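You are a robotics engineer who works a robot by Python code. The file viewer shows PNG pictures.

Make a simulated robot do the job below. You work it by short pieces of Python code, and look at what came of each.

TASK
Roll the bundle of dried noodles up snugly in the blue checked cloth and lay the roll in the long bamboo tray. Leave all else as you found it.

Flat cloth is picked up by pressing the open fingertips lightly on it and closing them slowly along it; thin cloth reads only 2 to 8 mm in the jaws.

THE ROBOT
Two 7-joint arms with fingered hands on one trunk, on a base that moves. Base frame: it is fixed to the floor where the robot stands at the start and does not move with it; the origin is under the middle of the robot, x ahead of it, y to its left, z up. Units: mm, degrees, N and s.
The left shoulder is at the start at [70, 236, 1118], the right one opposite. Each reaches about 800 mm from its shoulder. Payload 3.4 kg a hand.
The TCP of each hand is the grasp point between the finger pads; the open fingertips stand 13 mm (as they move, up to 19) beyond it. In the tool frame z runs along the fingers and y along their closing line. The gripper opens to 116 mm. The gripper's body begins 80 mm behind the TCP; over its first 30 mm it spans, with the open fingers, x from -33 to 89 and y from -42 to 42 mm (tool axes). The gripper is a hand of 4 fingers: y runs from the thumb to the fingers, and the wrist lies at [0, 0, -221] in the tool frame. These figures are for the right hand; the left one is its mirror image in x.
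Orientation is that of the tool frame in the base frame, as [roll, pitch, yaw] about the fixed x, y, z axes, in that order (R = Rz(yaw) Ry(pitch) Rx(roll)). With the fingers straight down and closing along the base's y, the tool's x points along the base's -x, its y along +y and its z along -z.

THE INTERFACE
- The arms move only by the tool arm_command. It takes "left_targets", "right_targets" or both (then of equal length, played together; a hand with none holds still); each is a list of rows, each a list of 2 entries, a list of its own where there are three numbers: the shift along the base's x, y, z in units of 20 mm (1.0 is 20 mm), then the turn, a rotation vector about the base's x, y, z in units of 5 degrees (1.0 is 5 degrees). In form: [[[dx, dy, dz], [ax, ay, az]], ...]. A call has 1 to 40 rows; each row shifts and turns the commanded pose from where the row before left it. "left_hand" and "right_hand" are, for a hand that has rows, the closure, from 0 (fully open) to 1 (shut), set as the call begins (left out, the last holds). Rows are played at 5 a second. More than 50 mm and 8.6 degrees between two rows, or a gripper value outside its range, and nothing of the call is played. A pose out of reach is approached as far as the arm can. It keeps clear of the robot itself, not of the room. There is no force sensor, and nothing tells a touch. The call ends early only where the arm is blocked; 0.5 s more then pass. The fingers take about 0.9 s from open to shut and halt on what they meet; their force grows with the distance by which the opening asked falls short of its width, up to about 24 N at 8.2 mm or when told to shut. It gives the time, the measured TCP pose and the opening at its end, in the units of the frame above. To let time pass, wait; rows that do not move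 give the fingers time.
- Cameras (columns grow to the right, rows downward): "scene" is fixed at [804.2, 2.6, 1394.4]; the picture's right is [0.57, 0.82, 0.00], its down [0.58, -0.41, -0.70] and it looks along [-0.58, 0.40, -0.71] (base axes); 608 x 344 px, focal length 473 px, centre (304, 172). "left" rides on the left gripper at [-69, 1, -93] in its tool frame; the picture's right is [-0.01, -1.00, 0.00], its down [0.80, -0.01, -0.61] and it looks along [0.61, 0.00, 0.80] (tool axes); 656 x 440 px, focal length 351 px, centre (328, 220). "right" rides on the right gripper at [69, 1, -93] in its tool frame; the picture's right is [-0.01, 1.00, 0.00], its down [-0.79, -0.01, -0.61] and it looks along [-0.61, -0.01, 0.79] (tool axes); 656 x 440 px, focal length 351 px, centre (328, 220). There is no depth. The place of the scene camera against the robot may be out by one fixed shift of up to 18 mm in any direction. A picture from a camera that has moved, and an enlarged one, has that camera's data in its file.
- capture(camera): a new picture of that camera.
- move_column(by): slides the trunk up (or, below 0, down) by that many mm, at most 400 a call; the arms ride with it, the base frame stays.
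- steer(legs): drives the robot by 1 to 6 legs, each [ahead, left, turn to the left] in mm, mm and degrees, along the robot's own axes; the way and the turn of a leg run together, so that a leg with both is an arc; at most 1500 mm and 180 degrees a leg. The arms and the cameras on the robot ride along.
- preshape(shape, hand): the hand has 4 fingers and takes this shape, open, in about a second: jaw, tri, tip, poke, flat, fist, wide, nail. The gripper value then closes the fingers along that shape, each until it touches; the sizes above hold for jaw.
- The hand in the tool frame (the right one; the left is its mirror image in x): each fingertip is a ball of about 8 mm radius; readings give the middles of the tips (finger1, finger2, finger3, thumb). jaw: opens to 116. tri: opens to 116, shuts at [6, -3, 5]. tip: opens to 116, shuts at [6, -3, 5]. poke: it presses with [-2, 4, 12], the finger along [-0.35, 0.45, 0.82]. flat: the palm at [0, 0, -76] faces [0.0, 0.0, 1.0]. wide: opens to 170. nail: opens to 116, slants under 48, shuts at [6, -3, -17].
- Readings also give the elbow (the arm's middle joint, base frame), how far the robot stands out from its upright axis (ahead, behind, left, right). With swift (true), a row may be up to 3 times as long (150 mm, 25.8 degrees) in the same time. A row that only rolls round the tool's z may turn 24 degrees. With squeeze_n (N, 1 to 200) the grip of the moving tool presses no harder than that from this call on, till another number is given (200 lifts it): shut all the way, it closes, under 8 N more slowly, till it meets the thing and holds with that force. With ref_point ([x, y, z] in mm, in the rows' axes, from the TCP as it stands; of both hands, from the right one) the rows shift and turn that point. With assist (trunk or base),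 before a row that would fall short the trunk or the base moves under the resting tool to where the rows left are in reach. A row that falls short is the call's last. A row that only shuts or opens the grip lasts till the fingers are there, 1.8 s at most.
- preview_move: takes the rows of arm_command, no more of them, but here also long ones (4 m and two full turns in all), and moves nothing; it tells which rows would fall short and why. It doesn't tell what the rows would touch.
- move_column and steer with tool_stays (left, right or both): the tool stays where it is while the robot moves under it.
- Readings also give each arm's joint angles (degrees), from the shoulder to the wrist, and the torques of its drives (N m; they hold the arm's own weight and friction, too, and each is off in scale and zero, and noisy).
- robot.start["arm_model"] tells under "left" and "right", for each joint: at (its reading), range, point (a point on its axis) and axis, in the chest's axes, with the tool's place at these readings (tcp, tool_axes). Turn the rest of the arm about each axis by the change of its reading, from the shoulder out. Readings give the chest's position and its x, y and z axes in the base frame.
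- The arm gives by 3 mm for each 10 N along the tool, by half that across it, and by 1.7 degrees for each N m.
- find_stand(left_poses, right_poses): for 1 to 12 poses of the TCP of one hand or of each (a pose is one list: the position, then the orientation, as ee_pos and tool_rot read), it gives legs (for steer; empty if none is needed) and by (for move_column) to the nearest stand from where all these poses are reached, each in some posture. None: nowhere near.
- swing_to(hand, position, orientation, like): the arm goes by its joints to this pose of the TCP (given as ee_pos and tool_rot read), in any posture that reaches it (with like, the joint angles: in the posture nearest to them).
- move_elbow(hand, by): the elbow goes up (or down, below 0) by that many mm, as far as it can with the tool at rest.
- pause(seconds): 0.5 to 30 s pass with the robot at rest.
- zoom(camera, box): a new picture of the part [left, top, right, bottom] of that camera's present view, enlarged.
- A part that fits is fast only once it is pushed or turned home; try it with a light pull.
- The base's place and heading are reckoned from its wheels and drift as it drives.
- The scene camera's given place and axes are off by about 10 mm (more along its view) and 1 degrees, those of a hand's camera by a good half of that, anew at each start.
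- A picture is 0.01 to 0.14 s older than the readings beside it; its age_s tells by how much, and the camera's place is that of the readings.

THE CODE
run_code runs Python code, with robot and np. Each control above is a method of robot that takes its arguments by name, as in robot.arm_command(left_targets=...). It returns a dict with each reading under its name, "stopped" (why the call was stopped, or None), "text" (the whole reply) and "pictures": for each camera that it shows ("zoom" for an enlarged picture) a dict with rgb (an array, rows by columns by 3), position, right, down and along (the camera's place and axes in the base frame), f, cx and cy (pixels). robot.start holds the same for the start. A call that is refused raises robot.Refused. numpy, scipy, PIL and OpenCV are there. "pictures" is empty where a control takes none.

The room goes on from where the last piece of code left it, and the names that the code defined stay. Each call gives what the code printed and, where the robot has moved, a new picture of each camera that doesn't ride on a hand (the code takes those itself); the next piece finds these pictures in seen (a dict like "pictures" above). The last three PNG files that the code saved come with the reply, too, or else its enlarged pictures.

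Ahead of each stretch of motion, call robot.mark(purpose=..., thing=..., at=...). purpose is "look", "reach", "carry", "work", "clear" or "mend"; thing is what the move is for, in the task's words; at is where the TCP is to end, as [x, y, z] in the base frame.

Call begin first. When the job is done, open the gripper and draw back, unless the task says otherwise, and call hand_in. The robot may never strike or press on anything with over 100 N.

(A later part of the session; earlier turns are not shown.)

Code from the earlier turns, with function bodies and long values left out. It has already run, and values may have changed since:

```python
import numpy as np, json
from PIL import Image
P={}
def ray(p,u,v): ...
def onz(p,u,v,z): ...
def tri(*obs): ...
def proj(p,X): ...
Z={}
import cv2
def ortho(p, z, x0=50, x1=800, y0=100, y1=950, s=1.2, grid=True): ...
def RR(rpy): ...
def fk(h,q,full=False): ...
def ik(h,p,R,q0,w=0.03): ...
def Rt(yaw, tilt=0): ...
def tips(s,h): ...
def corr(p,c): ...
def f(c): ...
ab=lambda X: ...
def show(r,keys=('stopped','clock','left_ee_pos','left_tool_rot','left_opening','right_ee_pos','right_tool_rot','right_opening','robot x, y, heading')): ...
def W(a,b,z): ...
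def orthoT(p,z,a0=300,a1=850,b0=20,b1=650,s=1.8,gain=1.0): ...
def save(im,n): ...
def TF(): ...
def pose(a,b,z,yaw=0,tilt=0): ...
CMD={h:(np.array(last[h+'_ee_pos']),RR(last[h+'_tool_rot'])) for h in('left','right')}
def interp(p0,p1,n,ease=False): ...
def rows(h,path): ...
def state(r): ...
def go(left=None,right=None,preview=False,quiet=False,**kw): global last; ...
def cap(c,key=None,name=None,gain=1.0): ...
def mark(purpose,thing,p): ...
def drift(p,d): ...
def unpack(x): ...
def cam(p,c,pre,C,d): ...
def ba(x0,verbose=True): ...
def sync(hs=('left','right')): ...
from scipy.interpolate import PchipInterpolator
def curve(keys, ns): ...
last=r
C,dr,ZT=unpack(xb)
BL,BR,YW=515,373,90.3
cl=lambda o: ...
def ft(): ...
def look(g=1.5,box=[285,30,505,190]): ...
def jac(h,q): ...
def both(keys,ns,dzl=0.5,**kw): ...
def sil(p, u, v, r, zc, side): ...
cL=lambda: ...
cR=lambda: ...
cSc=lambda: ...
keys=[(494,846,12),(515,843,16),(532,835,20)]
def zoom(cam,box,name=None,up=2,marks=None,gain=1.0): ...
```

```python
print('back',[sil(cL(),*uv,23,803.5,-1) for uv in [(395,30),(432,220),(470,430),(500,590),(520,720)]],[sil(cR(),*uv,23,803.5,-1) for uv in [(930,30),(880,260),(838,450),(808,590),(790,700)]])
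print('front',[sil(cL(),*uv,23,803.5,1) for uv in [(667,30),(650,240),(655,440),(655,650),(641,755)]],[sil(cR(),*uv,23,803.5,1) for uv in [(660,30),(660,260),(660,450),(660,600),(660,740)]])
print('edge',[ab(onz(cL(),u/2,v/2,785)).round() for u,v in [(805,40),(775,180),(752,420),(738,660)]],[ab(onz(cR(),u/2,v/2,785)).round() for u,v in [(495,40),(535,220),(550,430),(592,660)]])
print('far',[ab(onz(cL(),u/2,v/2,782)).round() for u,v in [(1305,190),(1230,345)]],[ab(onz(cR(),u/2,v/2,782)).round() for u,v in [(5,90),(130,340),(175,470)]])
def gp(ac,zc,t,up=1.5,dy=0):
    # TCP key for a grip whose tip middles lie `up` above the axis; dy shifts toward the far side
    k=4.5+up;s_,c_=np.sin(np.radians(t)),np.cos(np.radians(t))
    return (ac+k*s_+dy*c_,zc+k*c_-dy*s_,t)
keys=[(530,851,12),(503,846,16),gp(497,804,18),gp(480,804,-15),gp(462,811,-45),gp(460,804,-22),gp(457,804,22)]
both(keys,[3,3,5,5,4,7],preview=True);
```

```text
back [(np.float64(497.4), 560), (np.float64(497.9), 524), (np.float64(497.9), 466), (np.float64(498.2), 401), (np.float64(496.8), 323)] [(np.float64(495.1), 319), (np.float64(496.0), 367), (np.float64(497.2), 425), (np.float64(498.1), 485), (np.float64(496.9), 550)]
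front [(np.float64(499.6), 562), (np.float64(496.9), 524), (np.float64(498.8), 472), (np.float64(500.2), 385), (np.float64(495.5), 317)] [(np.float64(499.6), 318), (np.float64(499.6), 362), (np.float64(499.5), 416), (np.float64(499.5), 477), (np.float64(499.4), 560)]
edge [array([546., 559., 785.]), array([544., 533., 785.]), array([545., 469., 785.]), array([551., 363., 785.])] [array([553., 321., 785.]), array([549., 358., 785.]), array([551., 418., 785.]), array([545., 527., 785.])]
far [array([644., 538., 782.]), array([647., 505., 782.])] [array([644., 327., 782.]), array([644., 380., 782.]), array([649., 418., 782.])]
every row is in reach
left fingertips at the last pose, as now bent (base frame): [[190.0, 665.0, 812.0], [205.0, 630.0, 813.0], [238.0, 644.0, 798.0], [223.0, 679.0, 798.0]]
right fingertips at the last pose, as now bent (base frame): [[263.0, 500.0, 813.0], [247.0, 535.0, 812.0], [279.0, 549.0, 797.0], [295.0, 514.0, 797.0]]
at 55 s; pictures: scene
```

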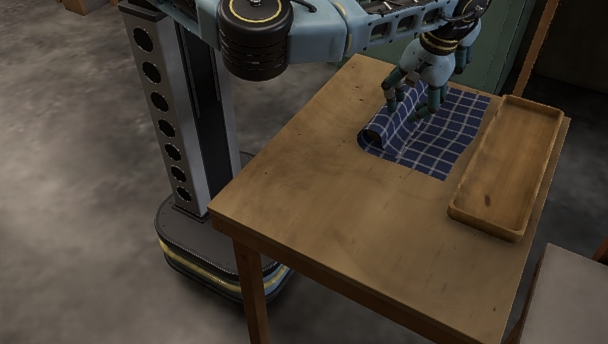

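```python
mark('work','bundle of dried noodles in the cloth',pose(500,BR,811))
both([(530,851,12),(513,845,15),gp(498.5,804,16,up=20),gp(498.5,804,16,up=3)],[3,2,3],left_hand=cl(58),right_hand=cl(58),dzl=0.3)
go([CMD['left']]*2,[CMD['right']]*2,left_hand=1,right_hand=1,squeeze_n=12)
ft();look(box=[350,95,450,165])
```

```text
left abz [501.74 515.92 811.2 ] err [ 1.17  0.92 -0.31] rot err [0.12 0.2  0.11] open 57.7 q [  74.   24.  -84.   81.   89.  -96. -124.]
right abz [500.17 372.88 812.5 ] err [-0.4  -0.12  1.29] rot err [-0.18 -0.    0.31] open 57.7 q [  73.   19.  -83.   78.   88.  -96. -120.]
stopped None clock 57.5 chest z 1117.6
left abz [501.59 516.09 811.7 ] err [1.03 1.09 0.19] rot err [0.02 0.2  0.11] open 40.9 q [  74.   24.  -84.   81.   89.  -96. -125.]
right abz [500.39 372.9  813.  ] err [-0.17 -0.1   1.79] rot err [-0.18 -0.1   0.31] open 39.6 q [  73.   19.  -83.   78.   88.  -96. -120.]
stopped None clock 58.7 chest z 1117.7
left [[471.2, 534.6, 816.2], [471.8, 497.5, 814.3], [527.4, 497.5, 798.1], [527.2, 536.0, 798.7]] [12.64, 0.58, 5.41, 1.16, 0.06, 0.05, 0.16]
right [[469.3, 353.5, 817.0], [469.1, 392.4, 816.6], [527.0, 391.9, 800.1], [526.4, 353.6, 798.5]] [12.49, 0.25, 5.75, 0.8, 0.33, -0.06, 0.05]
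at 60 s; pictures: scene, left.png, right.png, z1.png
```

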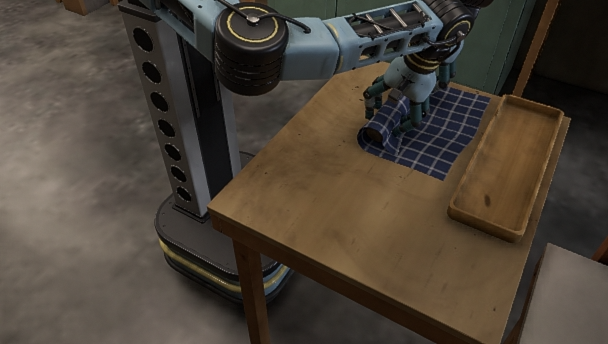

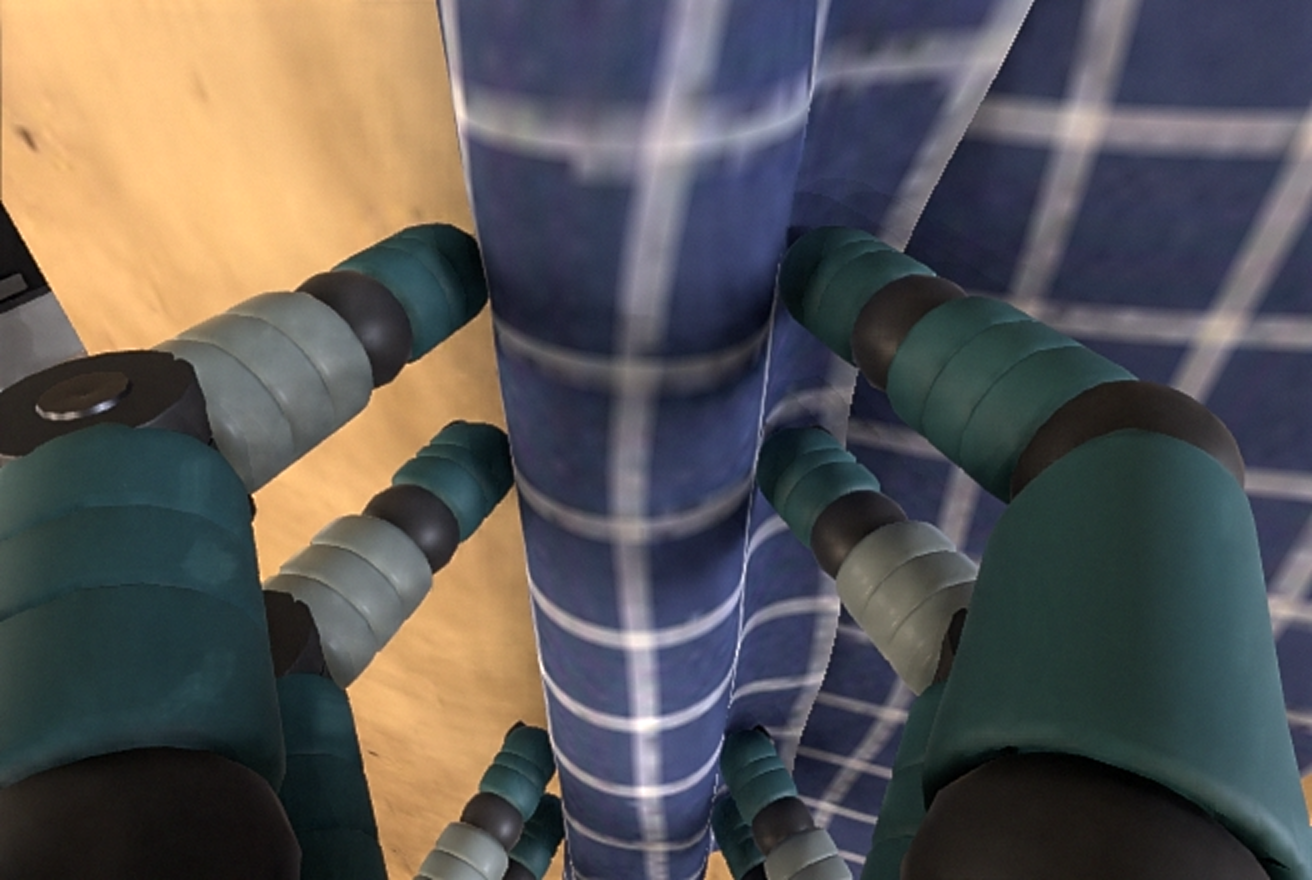

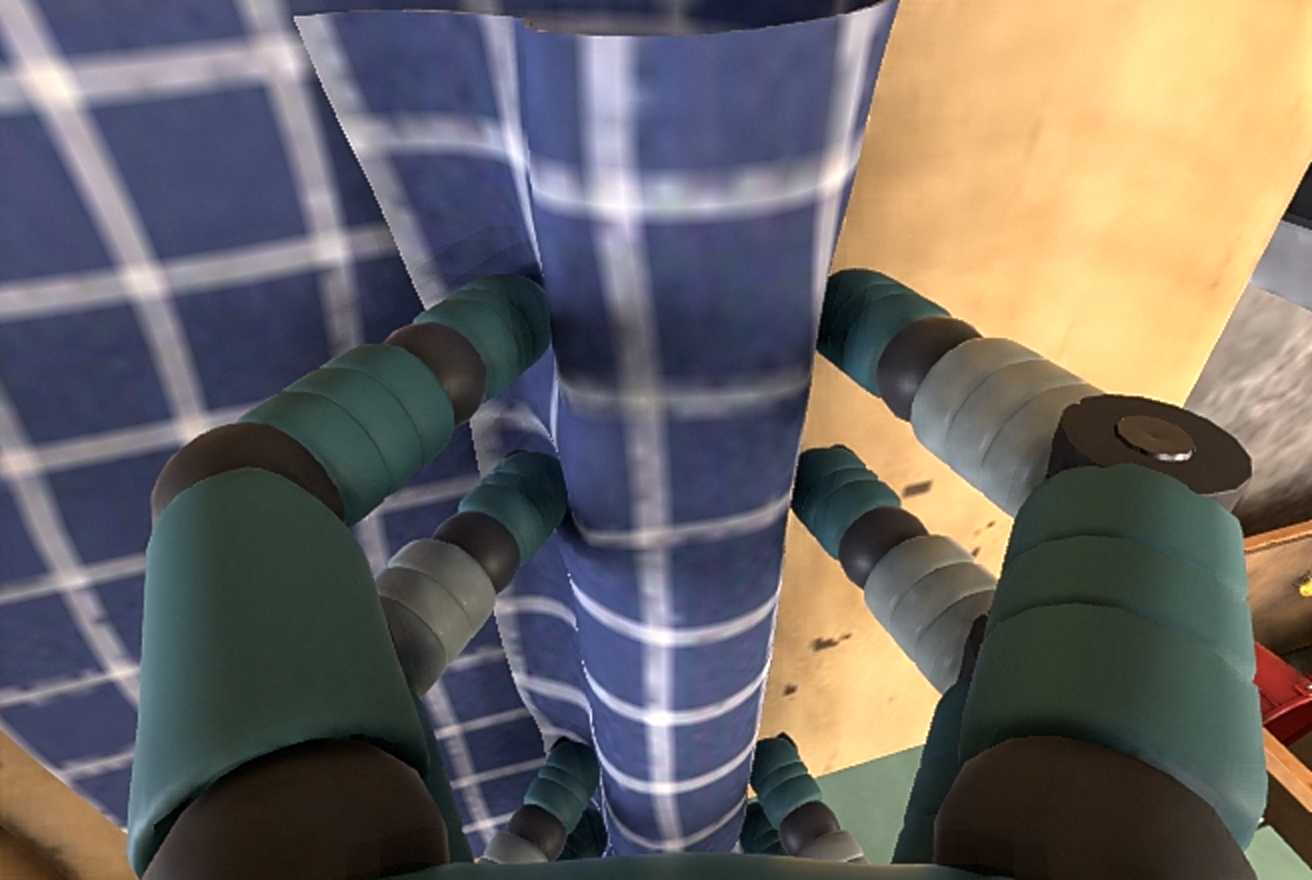

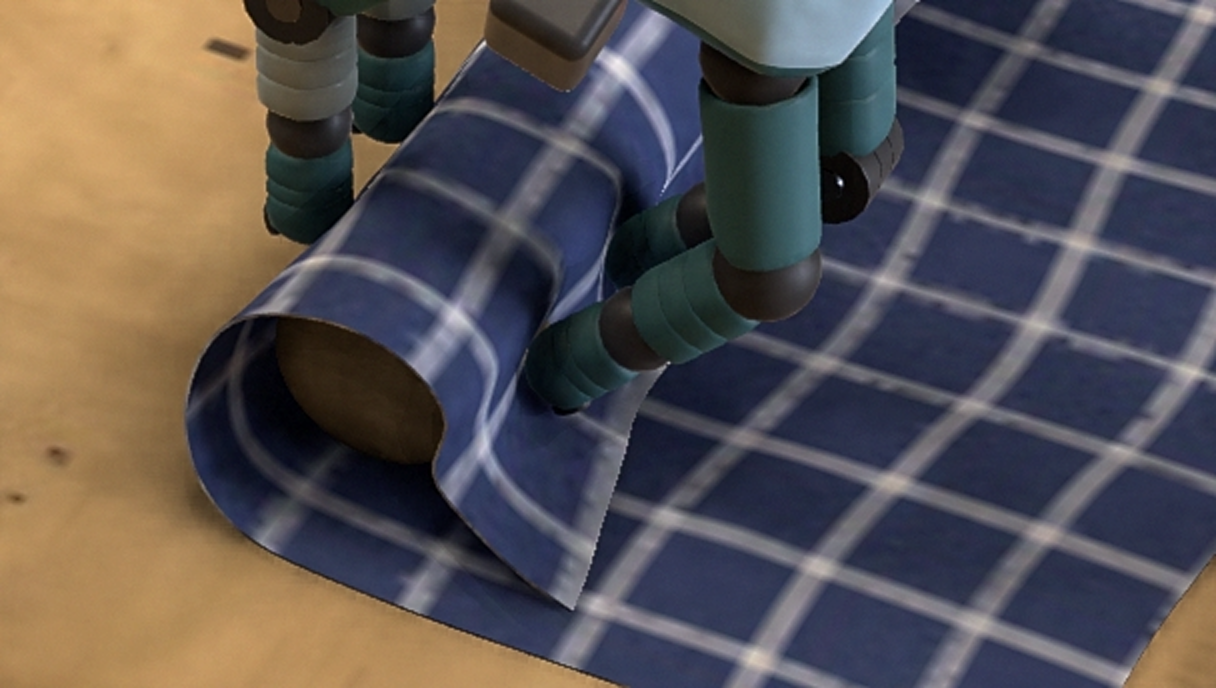

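```python
def arc(keys,ns,up=3,**kw):
    # keys: (axis a, axis z, tilt)
    t=np.r_[0,np.cumsum(ns)];f=PchipInterpolator(t,np.array(keys,float))
    ks=[gp(*f(i),up=up) for i in range(1,t[-1]+1)]
    return go([pose(a,BL,z+0.3,YW,tt) for a,z,tt in ks],[pose(a,BR,z,YW,tt) for a,z,tt in ks],**kw)
keys=[(498.5,804,16),(482,805,-15),(464,812,-47)]
arc(keys,[5,6],preview=True)
mark('work','bundle of dried noodles in the cloth',pose(459,BR,817))
arc(keys,[5,6])
ft();look(box=[335,90,435,160])
```

```text
every row is in reach
left fingertips at the last pose, as now bent (base frame): [[192.0, 665.0, 792.0], [208.0, 631.0, 792.0], [242.0, 646.0, 834.0], [227.0, 681.0, 833.0]]
right fingertips at the last pose, as now bent (base frame): [[264.0, 500.0, 792.0], [249.0, 535.0, 791.0], [285.0, 551.0, 833.0], [300.0, 517.0, 833.0]]
left abz [459.75 514.66 816.7 ] err [ 1.24 -0.34 -0.71] rot err [-0.18  0.1   0.09] open 25.6 q [  69.   40. -106.  135.   11.  -91.  -77.]
right abz [457.61 374.05 817.9 ] err [-0.91  1.05  0.79] rot err [-0.08  0.1  -0.21] open 23.4 q [  72.   28. -108.  130.   16.  -97.  -71.]
stopped None clock 62.6 chest z 1116.2
left [[452.4, 533.3, 806.6], [451.6, 494.9, 807.6], [467.5, 495.8, 824.4], [472.4, 533.7, 826.1]] [8.39, 0.43, 4.66, 2.4, -0.64, -0.11, 0.02]
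right [[450.3, 354.8, 811.3], [451.0, 392.8, 810.8], [462.1, 393.2, 823.3], [466.8, 354.9, 826.8]] [9.18, 0.24, 5.41, 1.2, -0.4, -0.21, -0.06]
at 65 s; pictures: scene, left.png, right.png, z1.png
```

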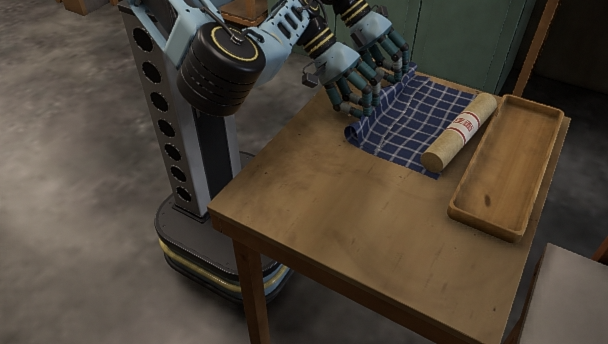

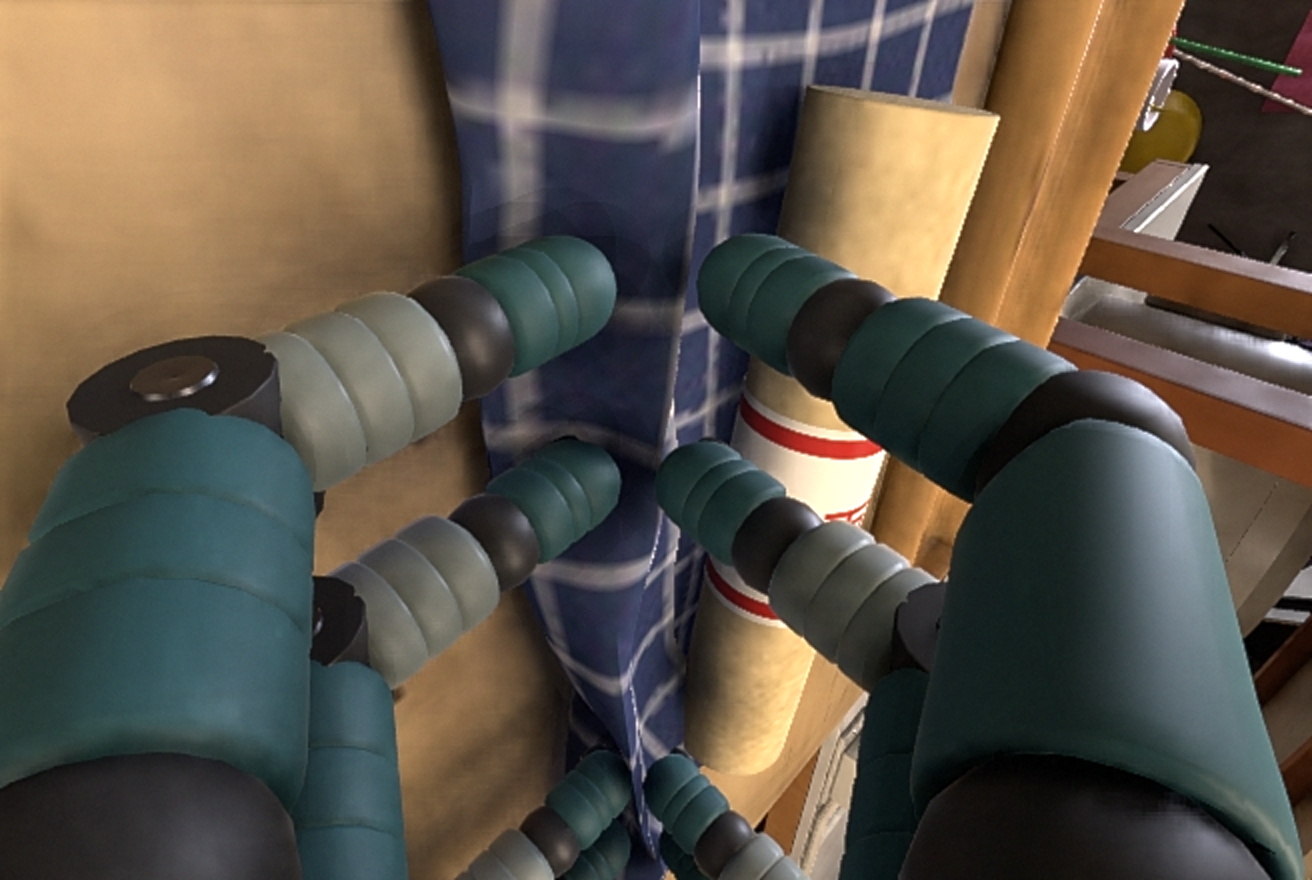

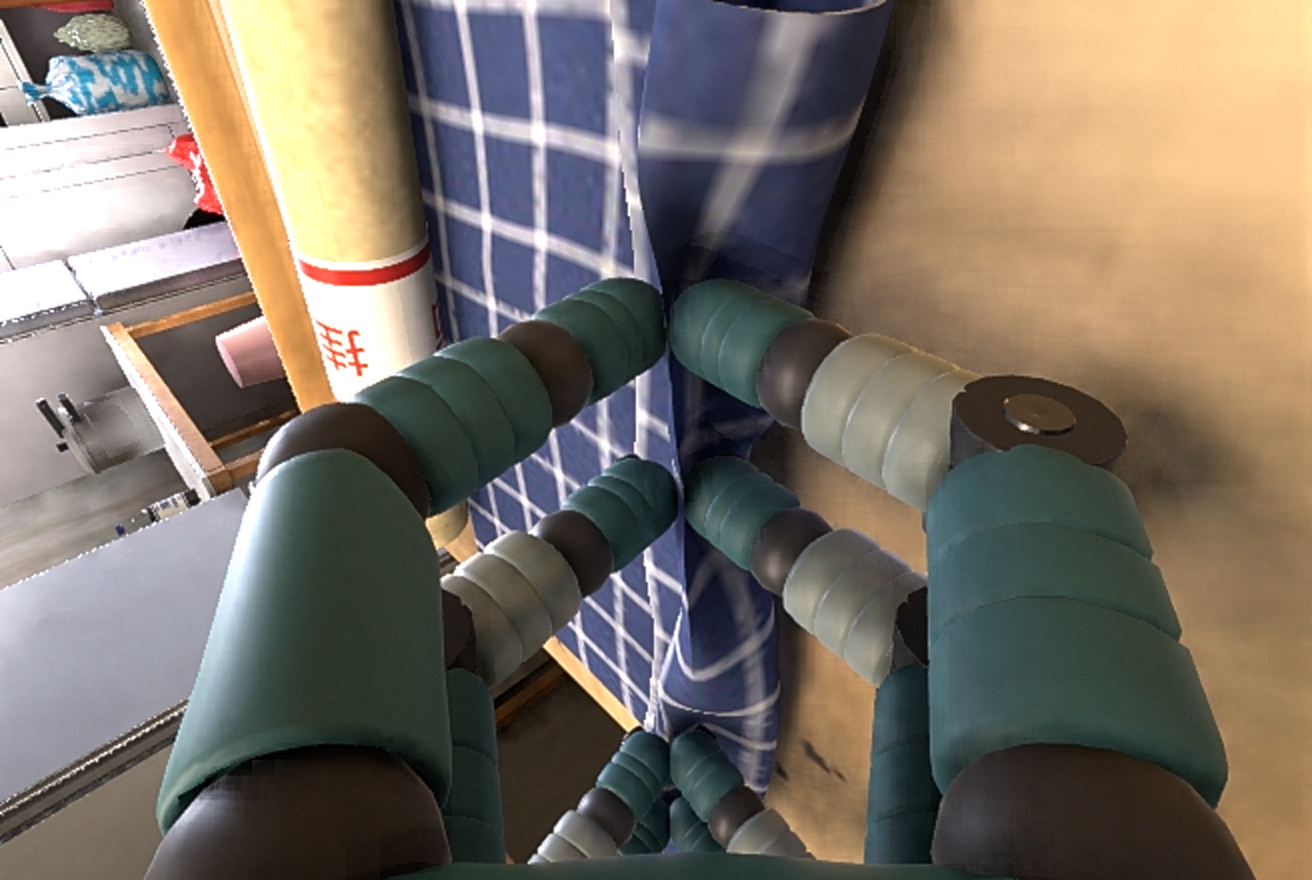

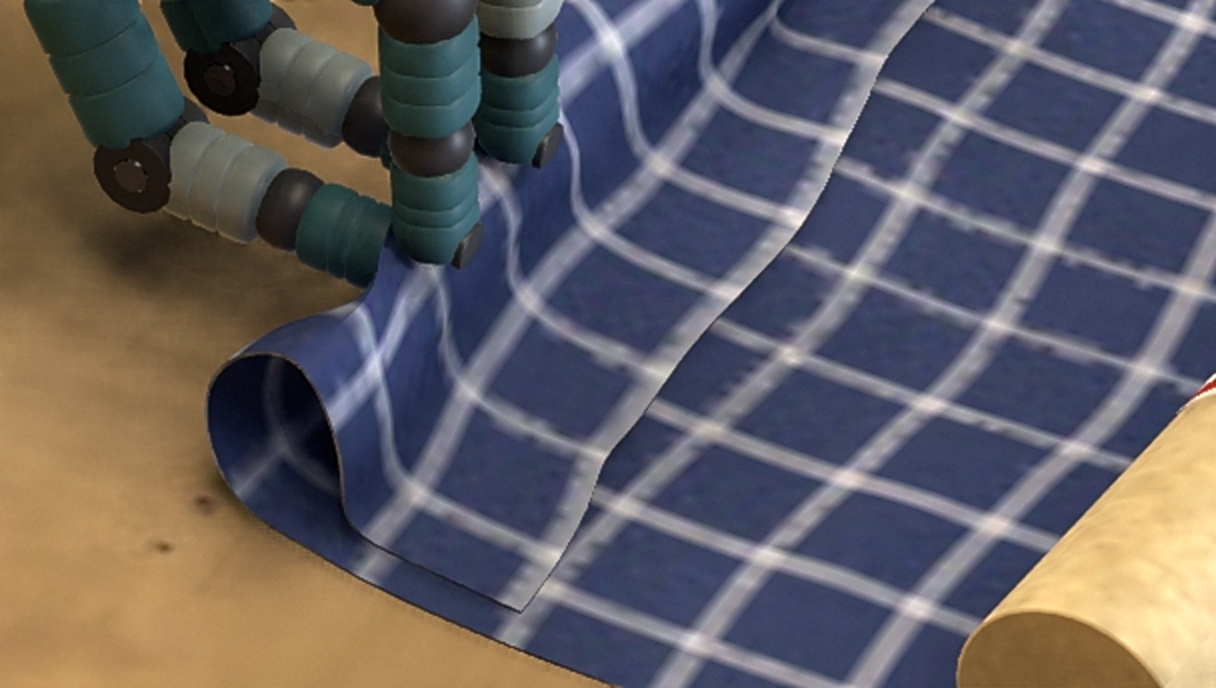

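```python
look(box=[310,45,590,250])
Z['t']=Z['s']
save(orthoT(cSc(),782,a0=330,a1=820,b0=200,b1=640,s=2.2,gain=1.5),'o1.png')
save(orthoT(cL(),782,a0=330,a1=820,b0=200,b1=640,s=2.2,gain=1.5),'left.png')
print(last['left_fingertips'],last['right_fingertips'])
```

```text
[[-18.7, 12.2, 1.5], [19.7, 12.4, 0.3], [19.0, -10.7, 0.4], [-18.9, -15.7, 2.8]] [[19.2, 9.9, -0.7], [-18.8, 9.6, 0.0], [-19.1, -7.1, -0.5], [19.2, -12.7, 0.7]]
at 70 s; pictures: z1.png, o1.png, left.png
```

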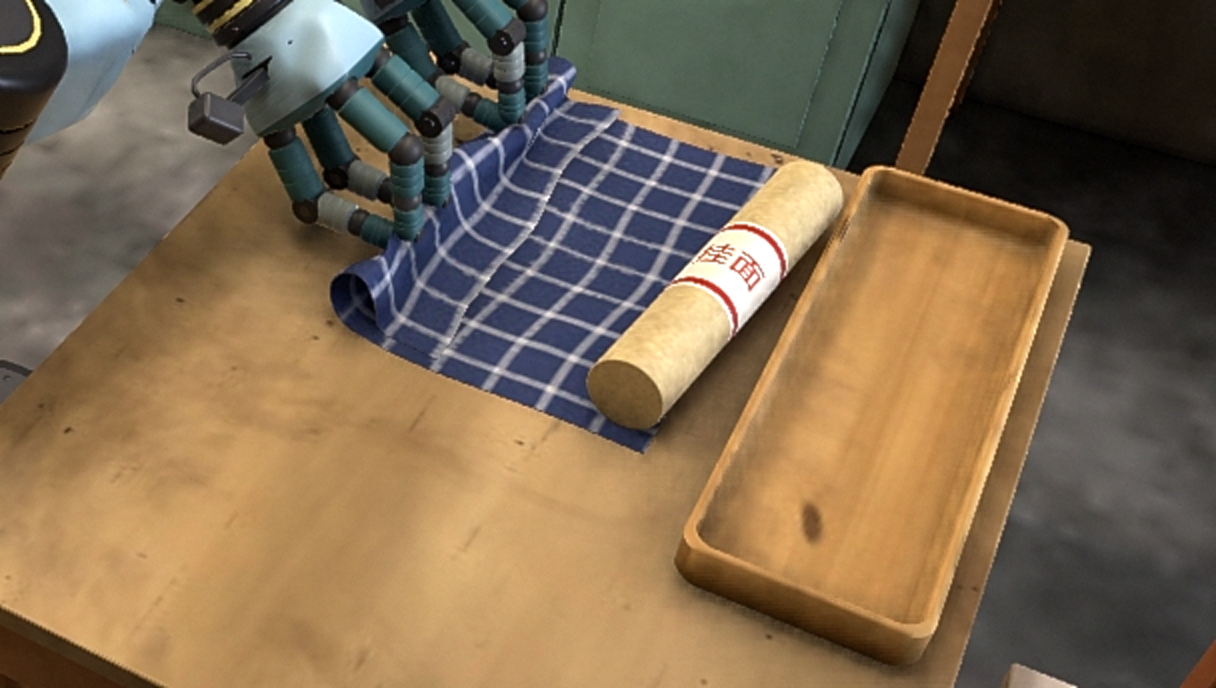

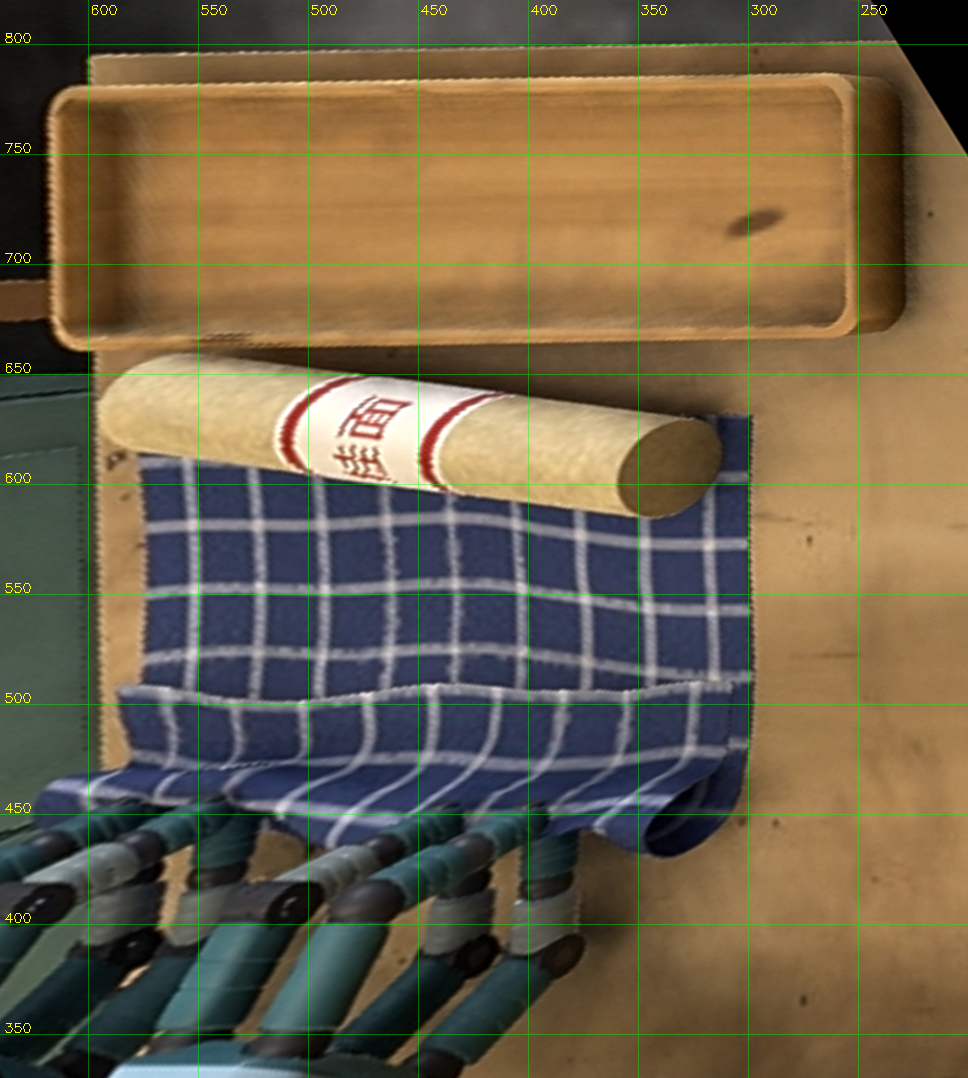

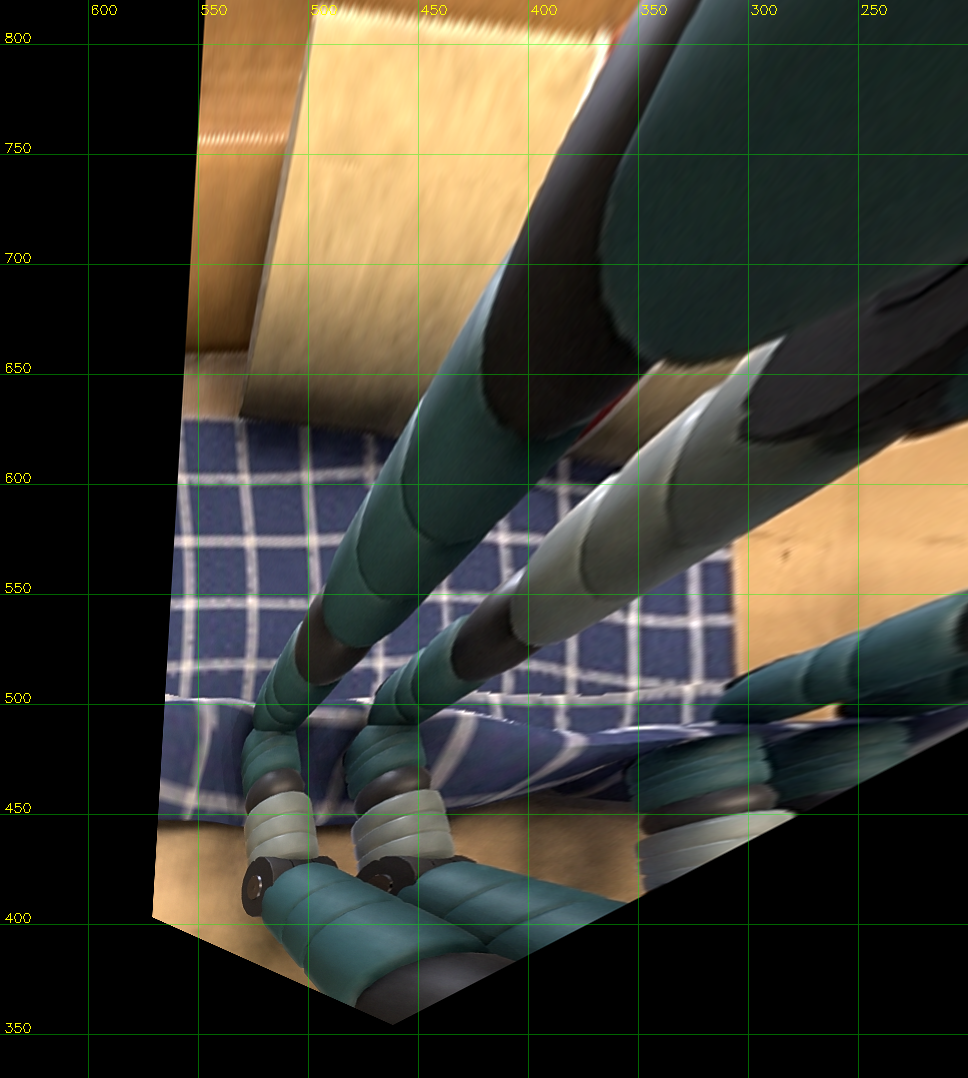

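```python
k0=gp(464,812,-47,up=3)
mark('mend','blue checked cloth',pose(520,BR,835))
both([k0,(k0[0]-2,k0[1]+3,-45),(470,842,-32),(520,838,-14)],[2,4,4],left_hand=cl(30),right_hand=cl(30),dzl=0.3,squeeze_n=12)
look(box=[310,45,510,195])
save(orthoT(cSc(),784,a0=330,a1=700,b0=250,b1=640,s=2.6,gain=1.5),'z1.png')
```

```text
left abz [519.68 515.32 838.9 ] err [-0.32  0.32  0.6 ] rot err [0.07 0.   0.11] open 29.8 q [  77.   36.  -87.  109.   65.  -85. -107.]
right abz [518.86 371.74 838.  ] err [-1.14 -1.26  0.  ] rot err [-0.23  0.1   0.21] open 30.3 q [  77.   29.  -87.  106.   64.  -87. -102.]
stopped None clock 72.5 chest z 1117.7
at 73 s; pictures: scene, left.png, right.png, z1.png
```

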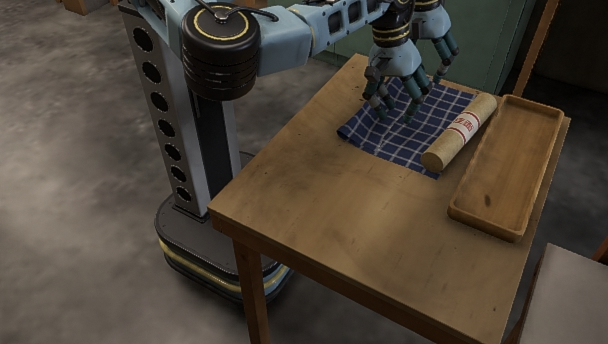

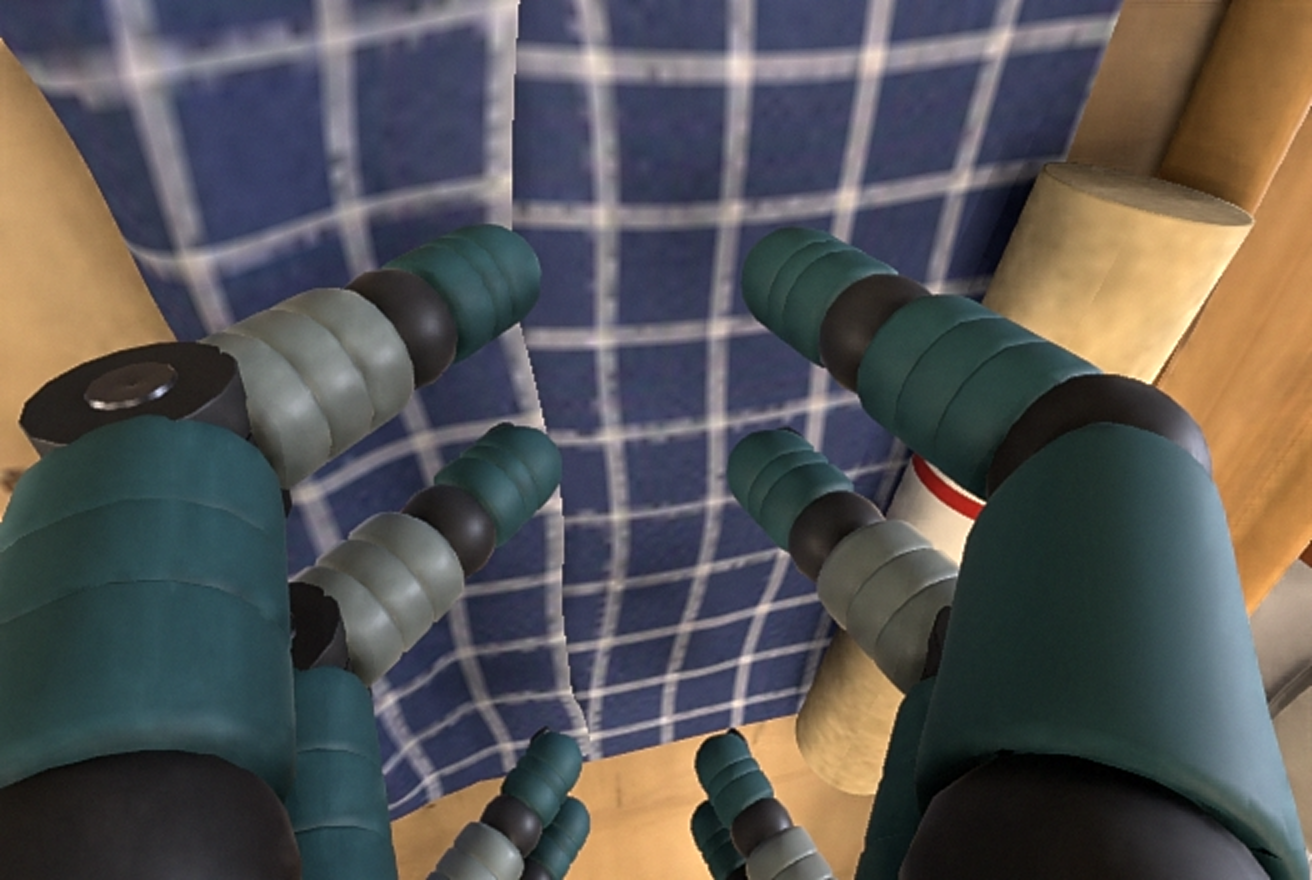

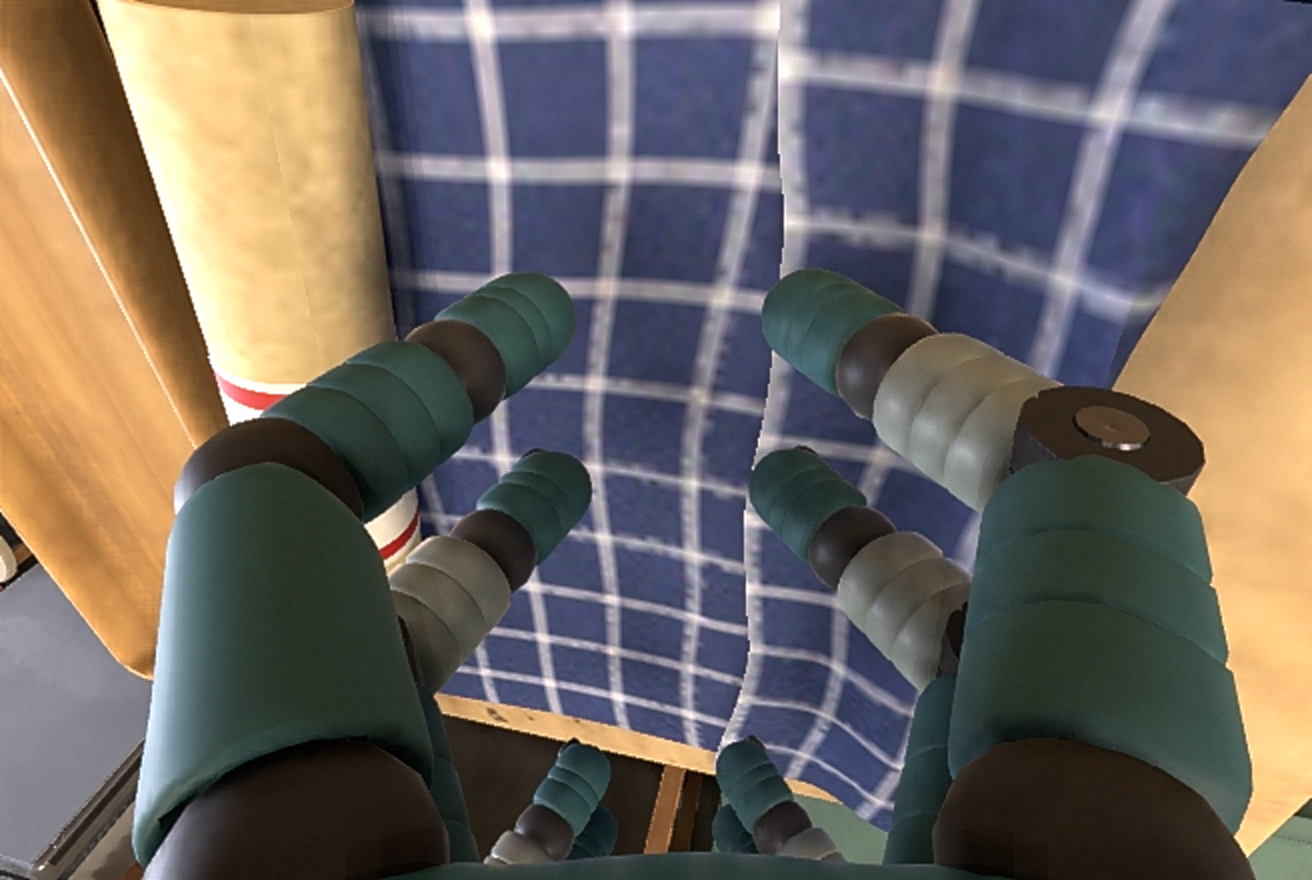

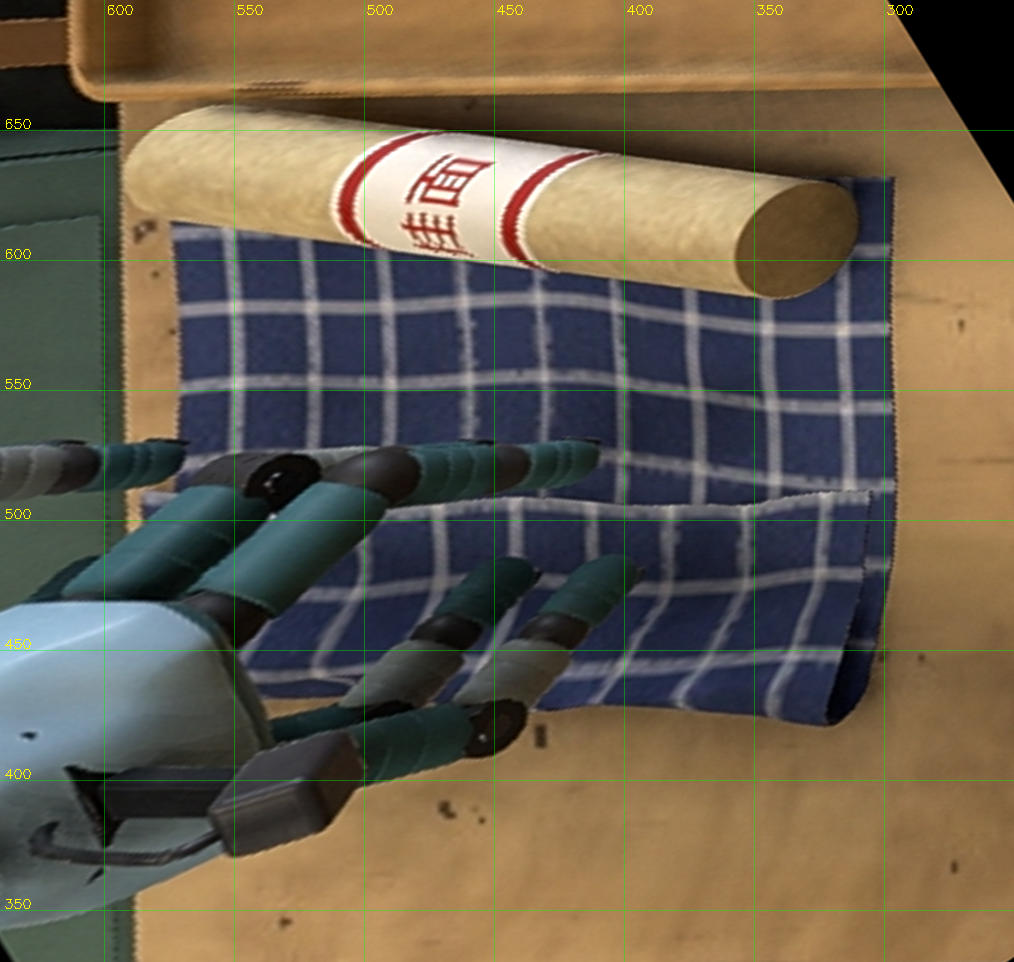

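```python
print([ab(onz(cR(),u/2,v/2,785)).round() for u,v in [(780,200),(778,330),(762,430)]],[ab(onz(cL(),u/2,v/2,785)).round() for u,v in [(512,180),(522,330),(545,420)]])
def ballkey(a,z,t,o,side):
    # TCP key that puts the near (side=-1) or far (+1) tips' middles at (a,z)
    s_,c_=np.sin(np.radians(t)),np.cos(np.radians(t));y=side*(o/2+8)
    return (a-y*c_+4.5*s_,z+y*s_+4.5*c_,t)
mark('mend','blue checked cloth',pose(530,BR,802))
both([(520,838,-14),ballkey(494,800,-10,60,-1),ballkey(494,791.5,-10,60,-1)],[3,3],left_hand=cl(60),right_hand=cl(60),dzl=0.4)
ft()
mark('mend','blue checked cloth',pose(485,BR,802))
both([ballkey(494,791.5,-10,60,-1),ballkey(450,791.5,-10,60,-1)],[5],dzl=0.4)
look(box=[310,45,510,195])
```

```text
[array([507., 348., 785.]), array([504., 378., 785.]), array([505., 408., 785.])] [array([502., 535., 785.]), array([501., 502., 785.]), array([504., 476., 785.])]
left abz [531.98 514.   803.8 ] err [ 1.34 -1.    0.87] rot err [-0.05 -0.2   0.1 ] open 59.2 q [  74.   33.  -88.  101.   66.  -82. -111.]
right abz [530.95 371.93 802.  ] err [ 0.3  -1.07 -0.53] rot err [-0.15  0.1   0.2 ] open 59.7 q [  74.   26.  -88.   98.   65.  -84. -107.]
stopped None clock 74.2 chest z 1117.7
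left [[495.5, 532.3, 792.5], [495.4, 494.3, 792.0], [570.2, 495.4, 805.9], [570.7, 533.8, 804.7]] [11.24, -0.27, 6.03, 0.57, -0.26, 0.19, 0.06]
right [[494.1, 351.9, 790.3], [493.7, 390.5, 791.3], [569.2, 391.1, 803.0], [569.0, 352.9, 803.6]] [11.35, 0.44, 6.52, 0.57, -0.08, 0.09, -0.02]
left abz [486.31 513.8  802.8 ] err [-0.33 -1.2  -0.13] rot err [ 0.05 -0.2   0.2 ] open 59.2 q [  73.   36.  -90.  112.   64.  -83. -104.]
right abz [486.43 371.12 802.8 ] err [-0.21 -1.88  0.27] rot err [-0.35  0.1   0.2 ] open 59.7 q [  72.   29.  -89.  108.   63.  -86. -100.]
stopped None clock 75.9 chest z 1121.3
at 76 s; pictures: scene, left.png, right.png, z1.png
```

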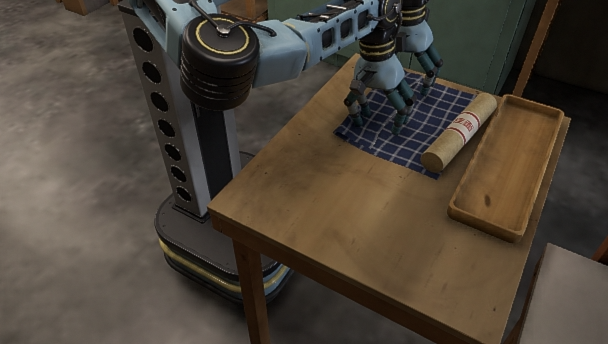

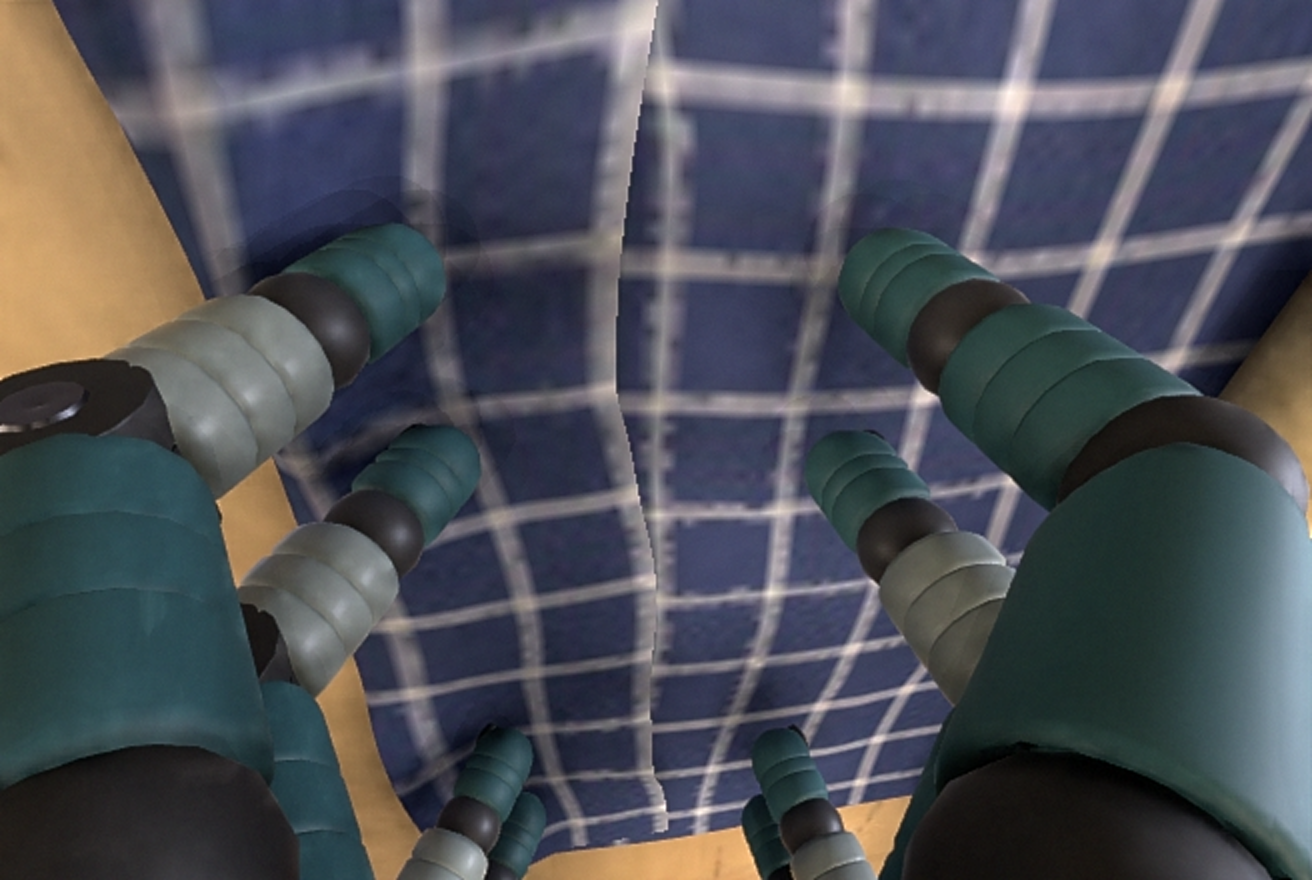

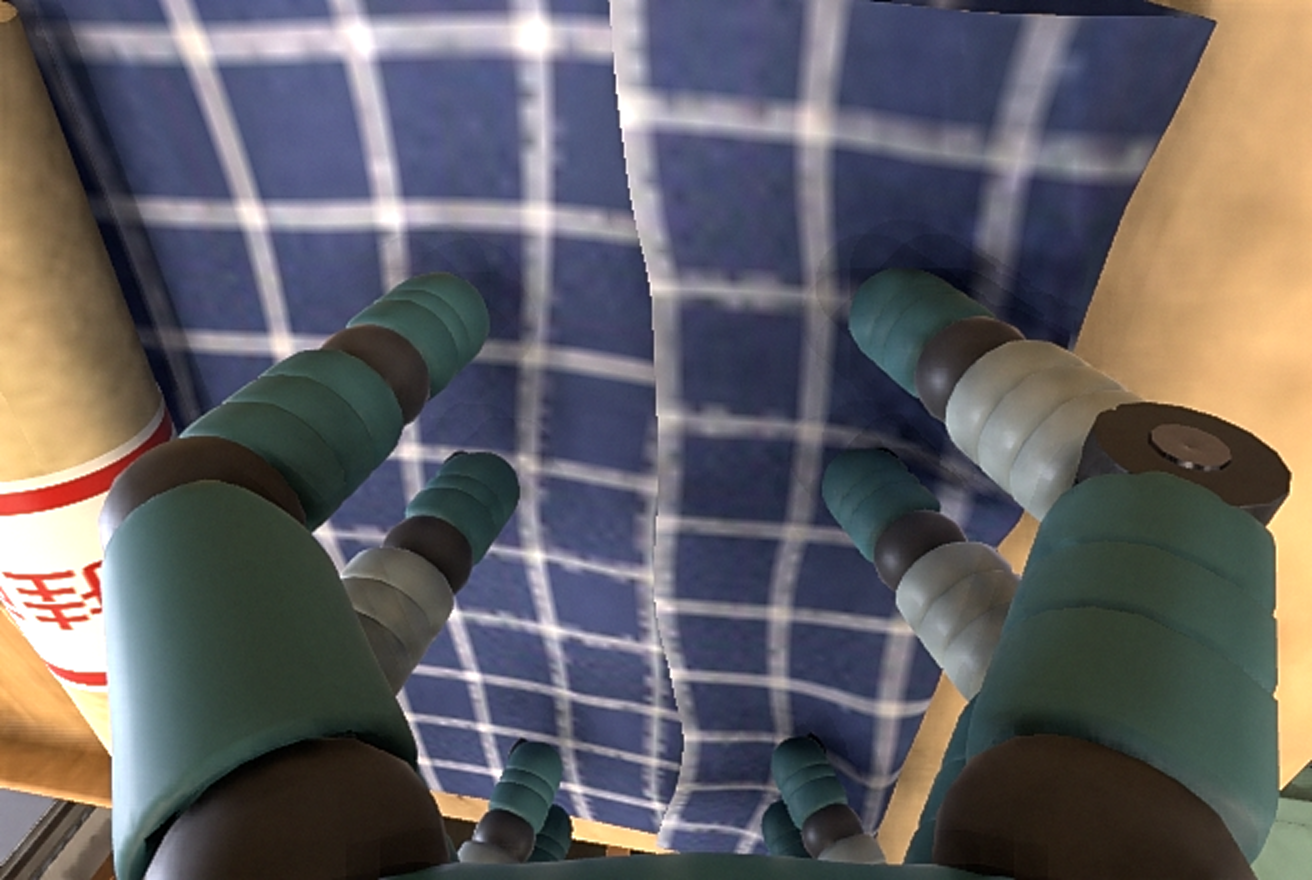

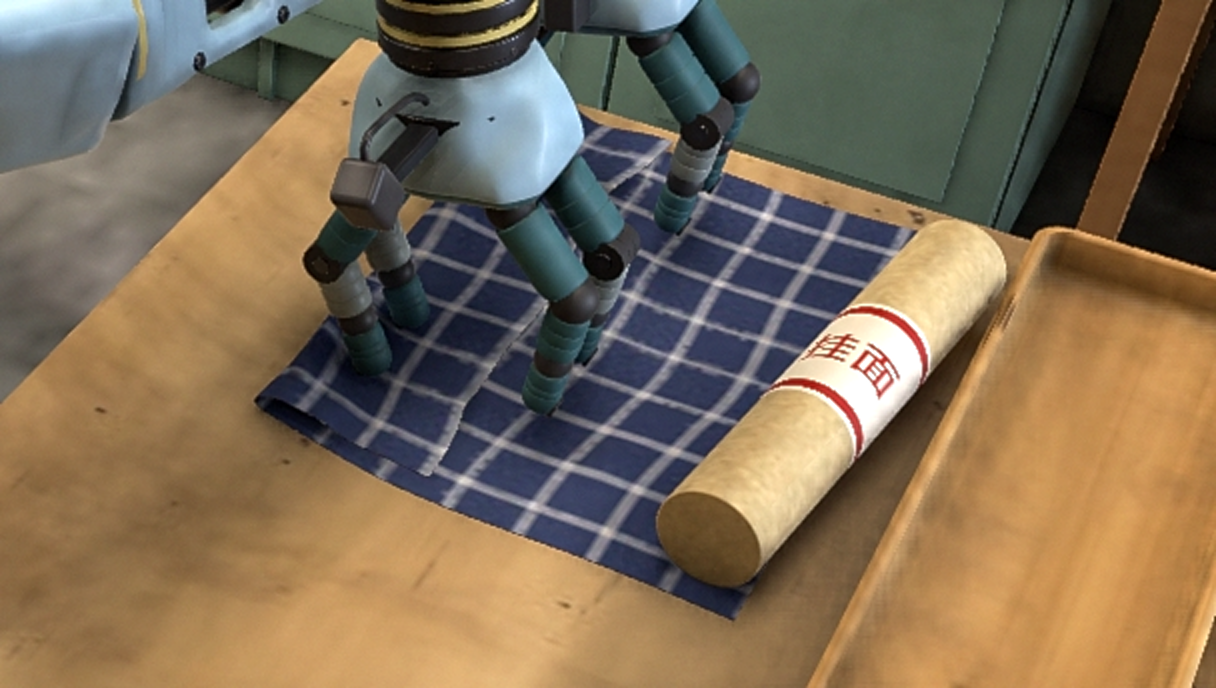

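```python
print([ab(onz(cR(),u/2,v/2,784)).round() for u,v in [(650,290),(655,420),(657,500)]],[ab(onz(cL(),u/2,v/2,784)).round() for u,v in [(622,250),(618,390),(632,460)]])
kk=ballkey(450,791.5,-10,60,-1)
mark('mend','blue checked cloth',pose(445,BR,801))
both([kk,(470,812,-1),ballkey(481,798,12,60,1),ballkey(480,788.3,12,60,1)],[2,3,2],dzl=0.4)
ft()
both([ballkey(480,788.3,12,60,1),ballkey(440,788.3,12,60,1)],[5],dzl=0.4)
look(box=[290,45,490,195])
```

```text
[array([493., 357., 784.]), array([492., 386., 784.]), array([491., 408., 784.])] [array([483., 532., 784.]), array([482., 505., 784.]), array([485., 487., 784.])]
left abz [443.81 513.85 802.6 ] err [ 0.04 -1.15  1.6 ] rot err [0.04 0.1  0.21] open 59.8 q [  71.   33.  -86.  101.   84.  -92. -113.]
right abz [443.48 372.67 803.3 ] err [-0.28 -0.33  2.7 ] rot err [-0.16  0.1   0.31] open 59.8 q [  70.   26.  -84.   98.   83.  -93. -108.]
stopped None clock 78.0 chest z 1121.4
left [[405.7, 532.1, 806.1], [405.5, 494.1, 805.5], [480.0, 495.3, 790.0], [479.9, 533.7, 788.7]] [10.78, -0.11, 5.44, 1.36, 0.16, 0.11, 0.12]
right [[405.0, 352.6, 806.3], [404.9, 391.2, 807.3], [479.3, 391.8, 789.8], [479.4, 353.6, 790.6]] [9.9, -0.15, 4.47, 0.83, 0.29, 0.06, 0.0]
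left abz [403.93 513.42 802.  ] err [ 0.16 -1.58  1.  ] rot err [-0.06 -0.3   0.21] open 59.0 q [  71.   36.  -88.  111.   84.  -90. -106.]
right abz [404.46 372.95 802.6 ] err [ 0.7  -0.05  2.  ] rot err [-0.16 -0.1   0.31] open 59.0 q [  70.   29.  -86.  107.   83.  -92. -101.]
stopped None clock 79.6 chest z 1119.2
at 80 s; pictures: scene, left.png, right.png, z1.png
```

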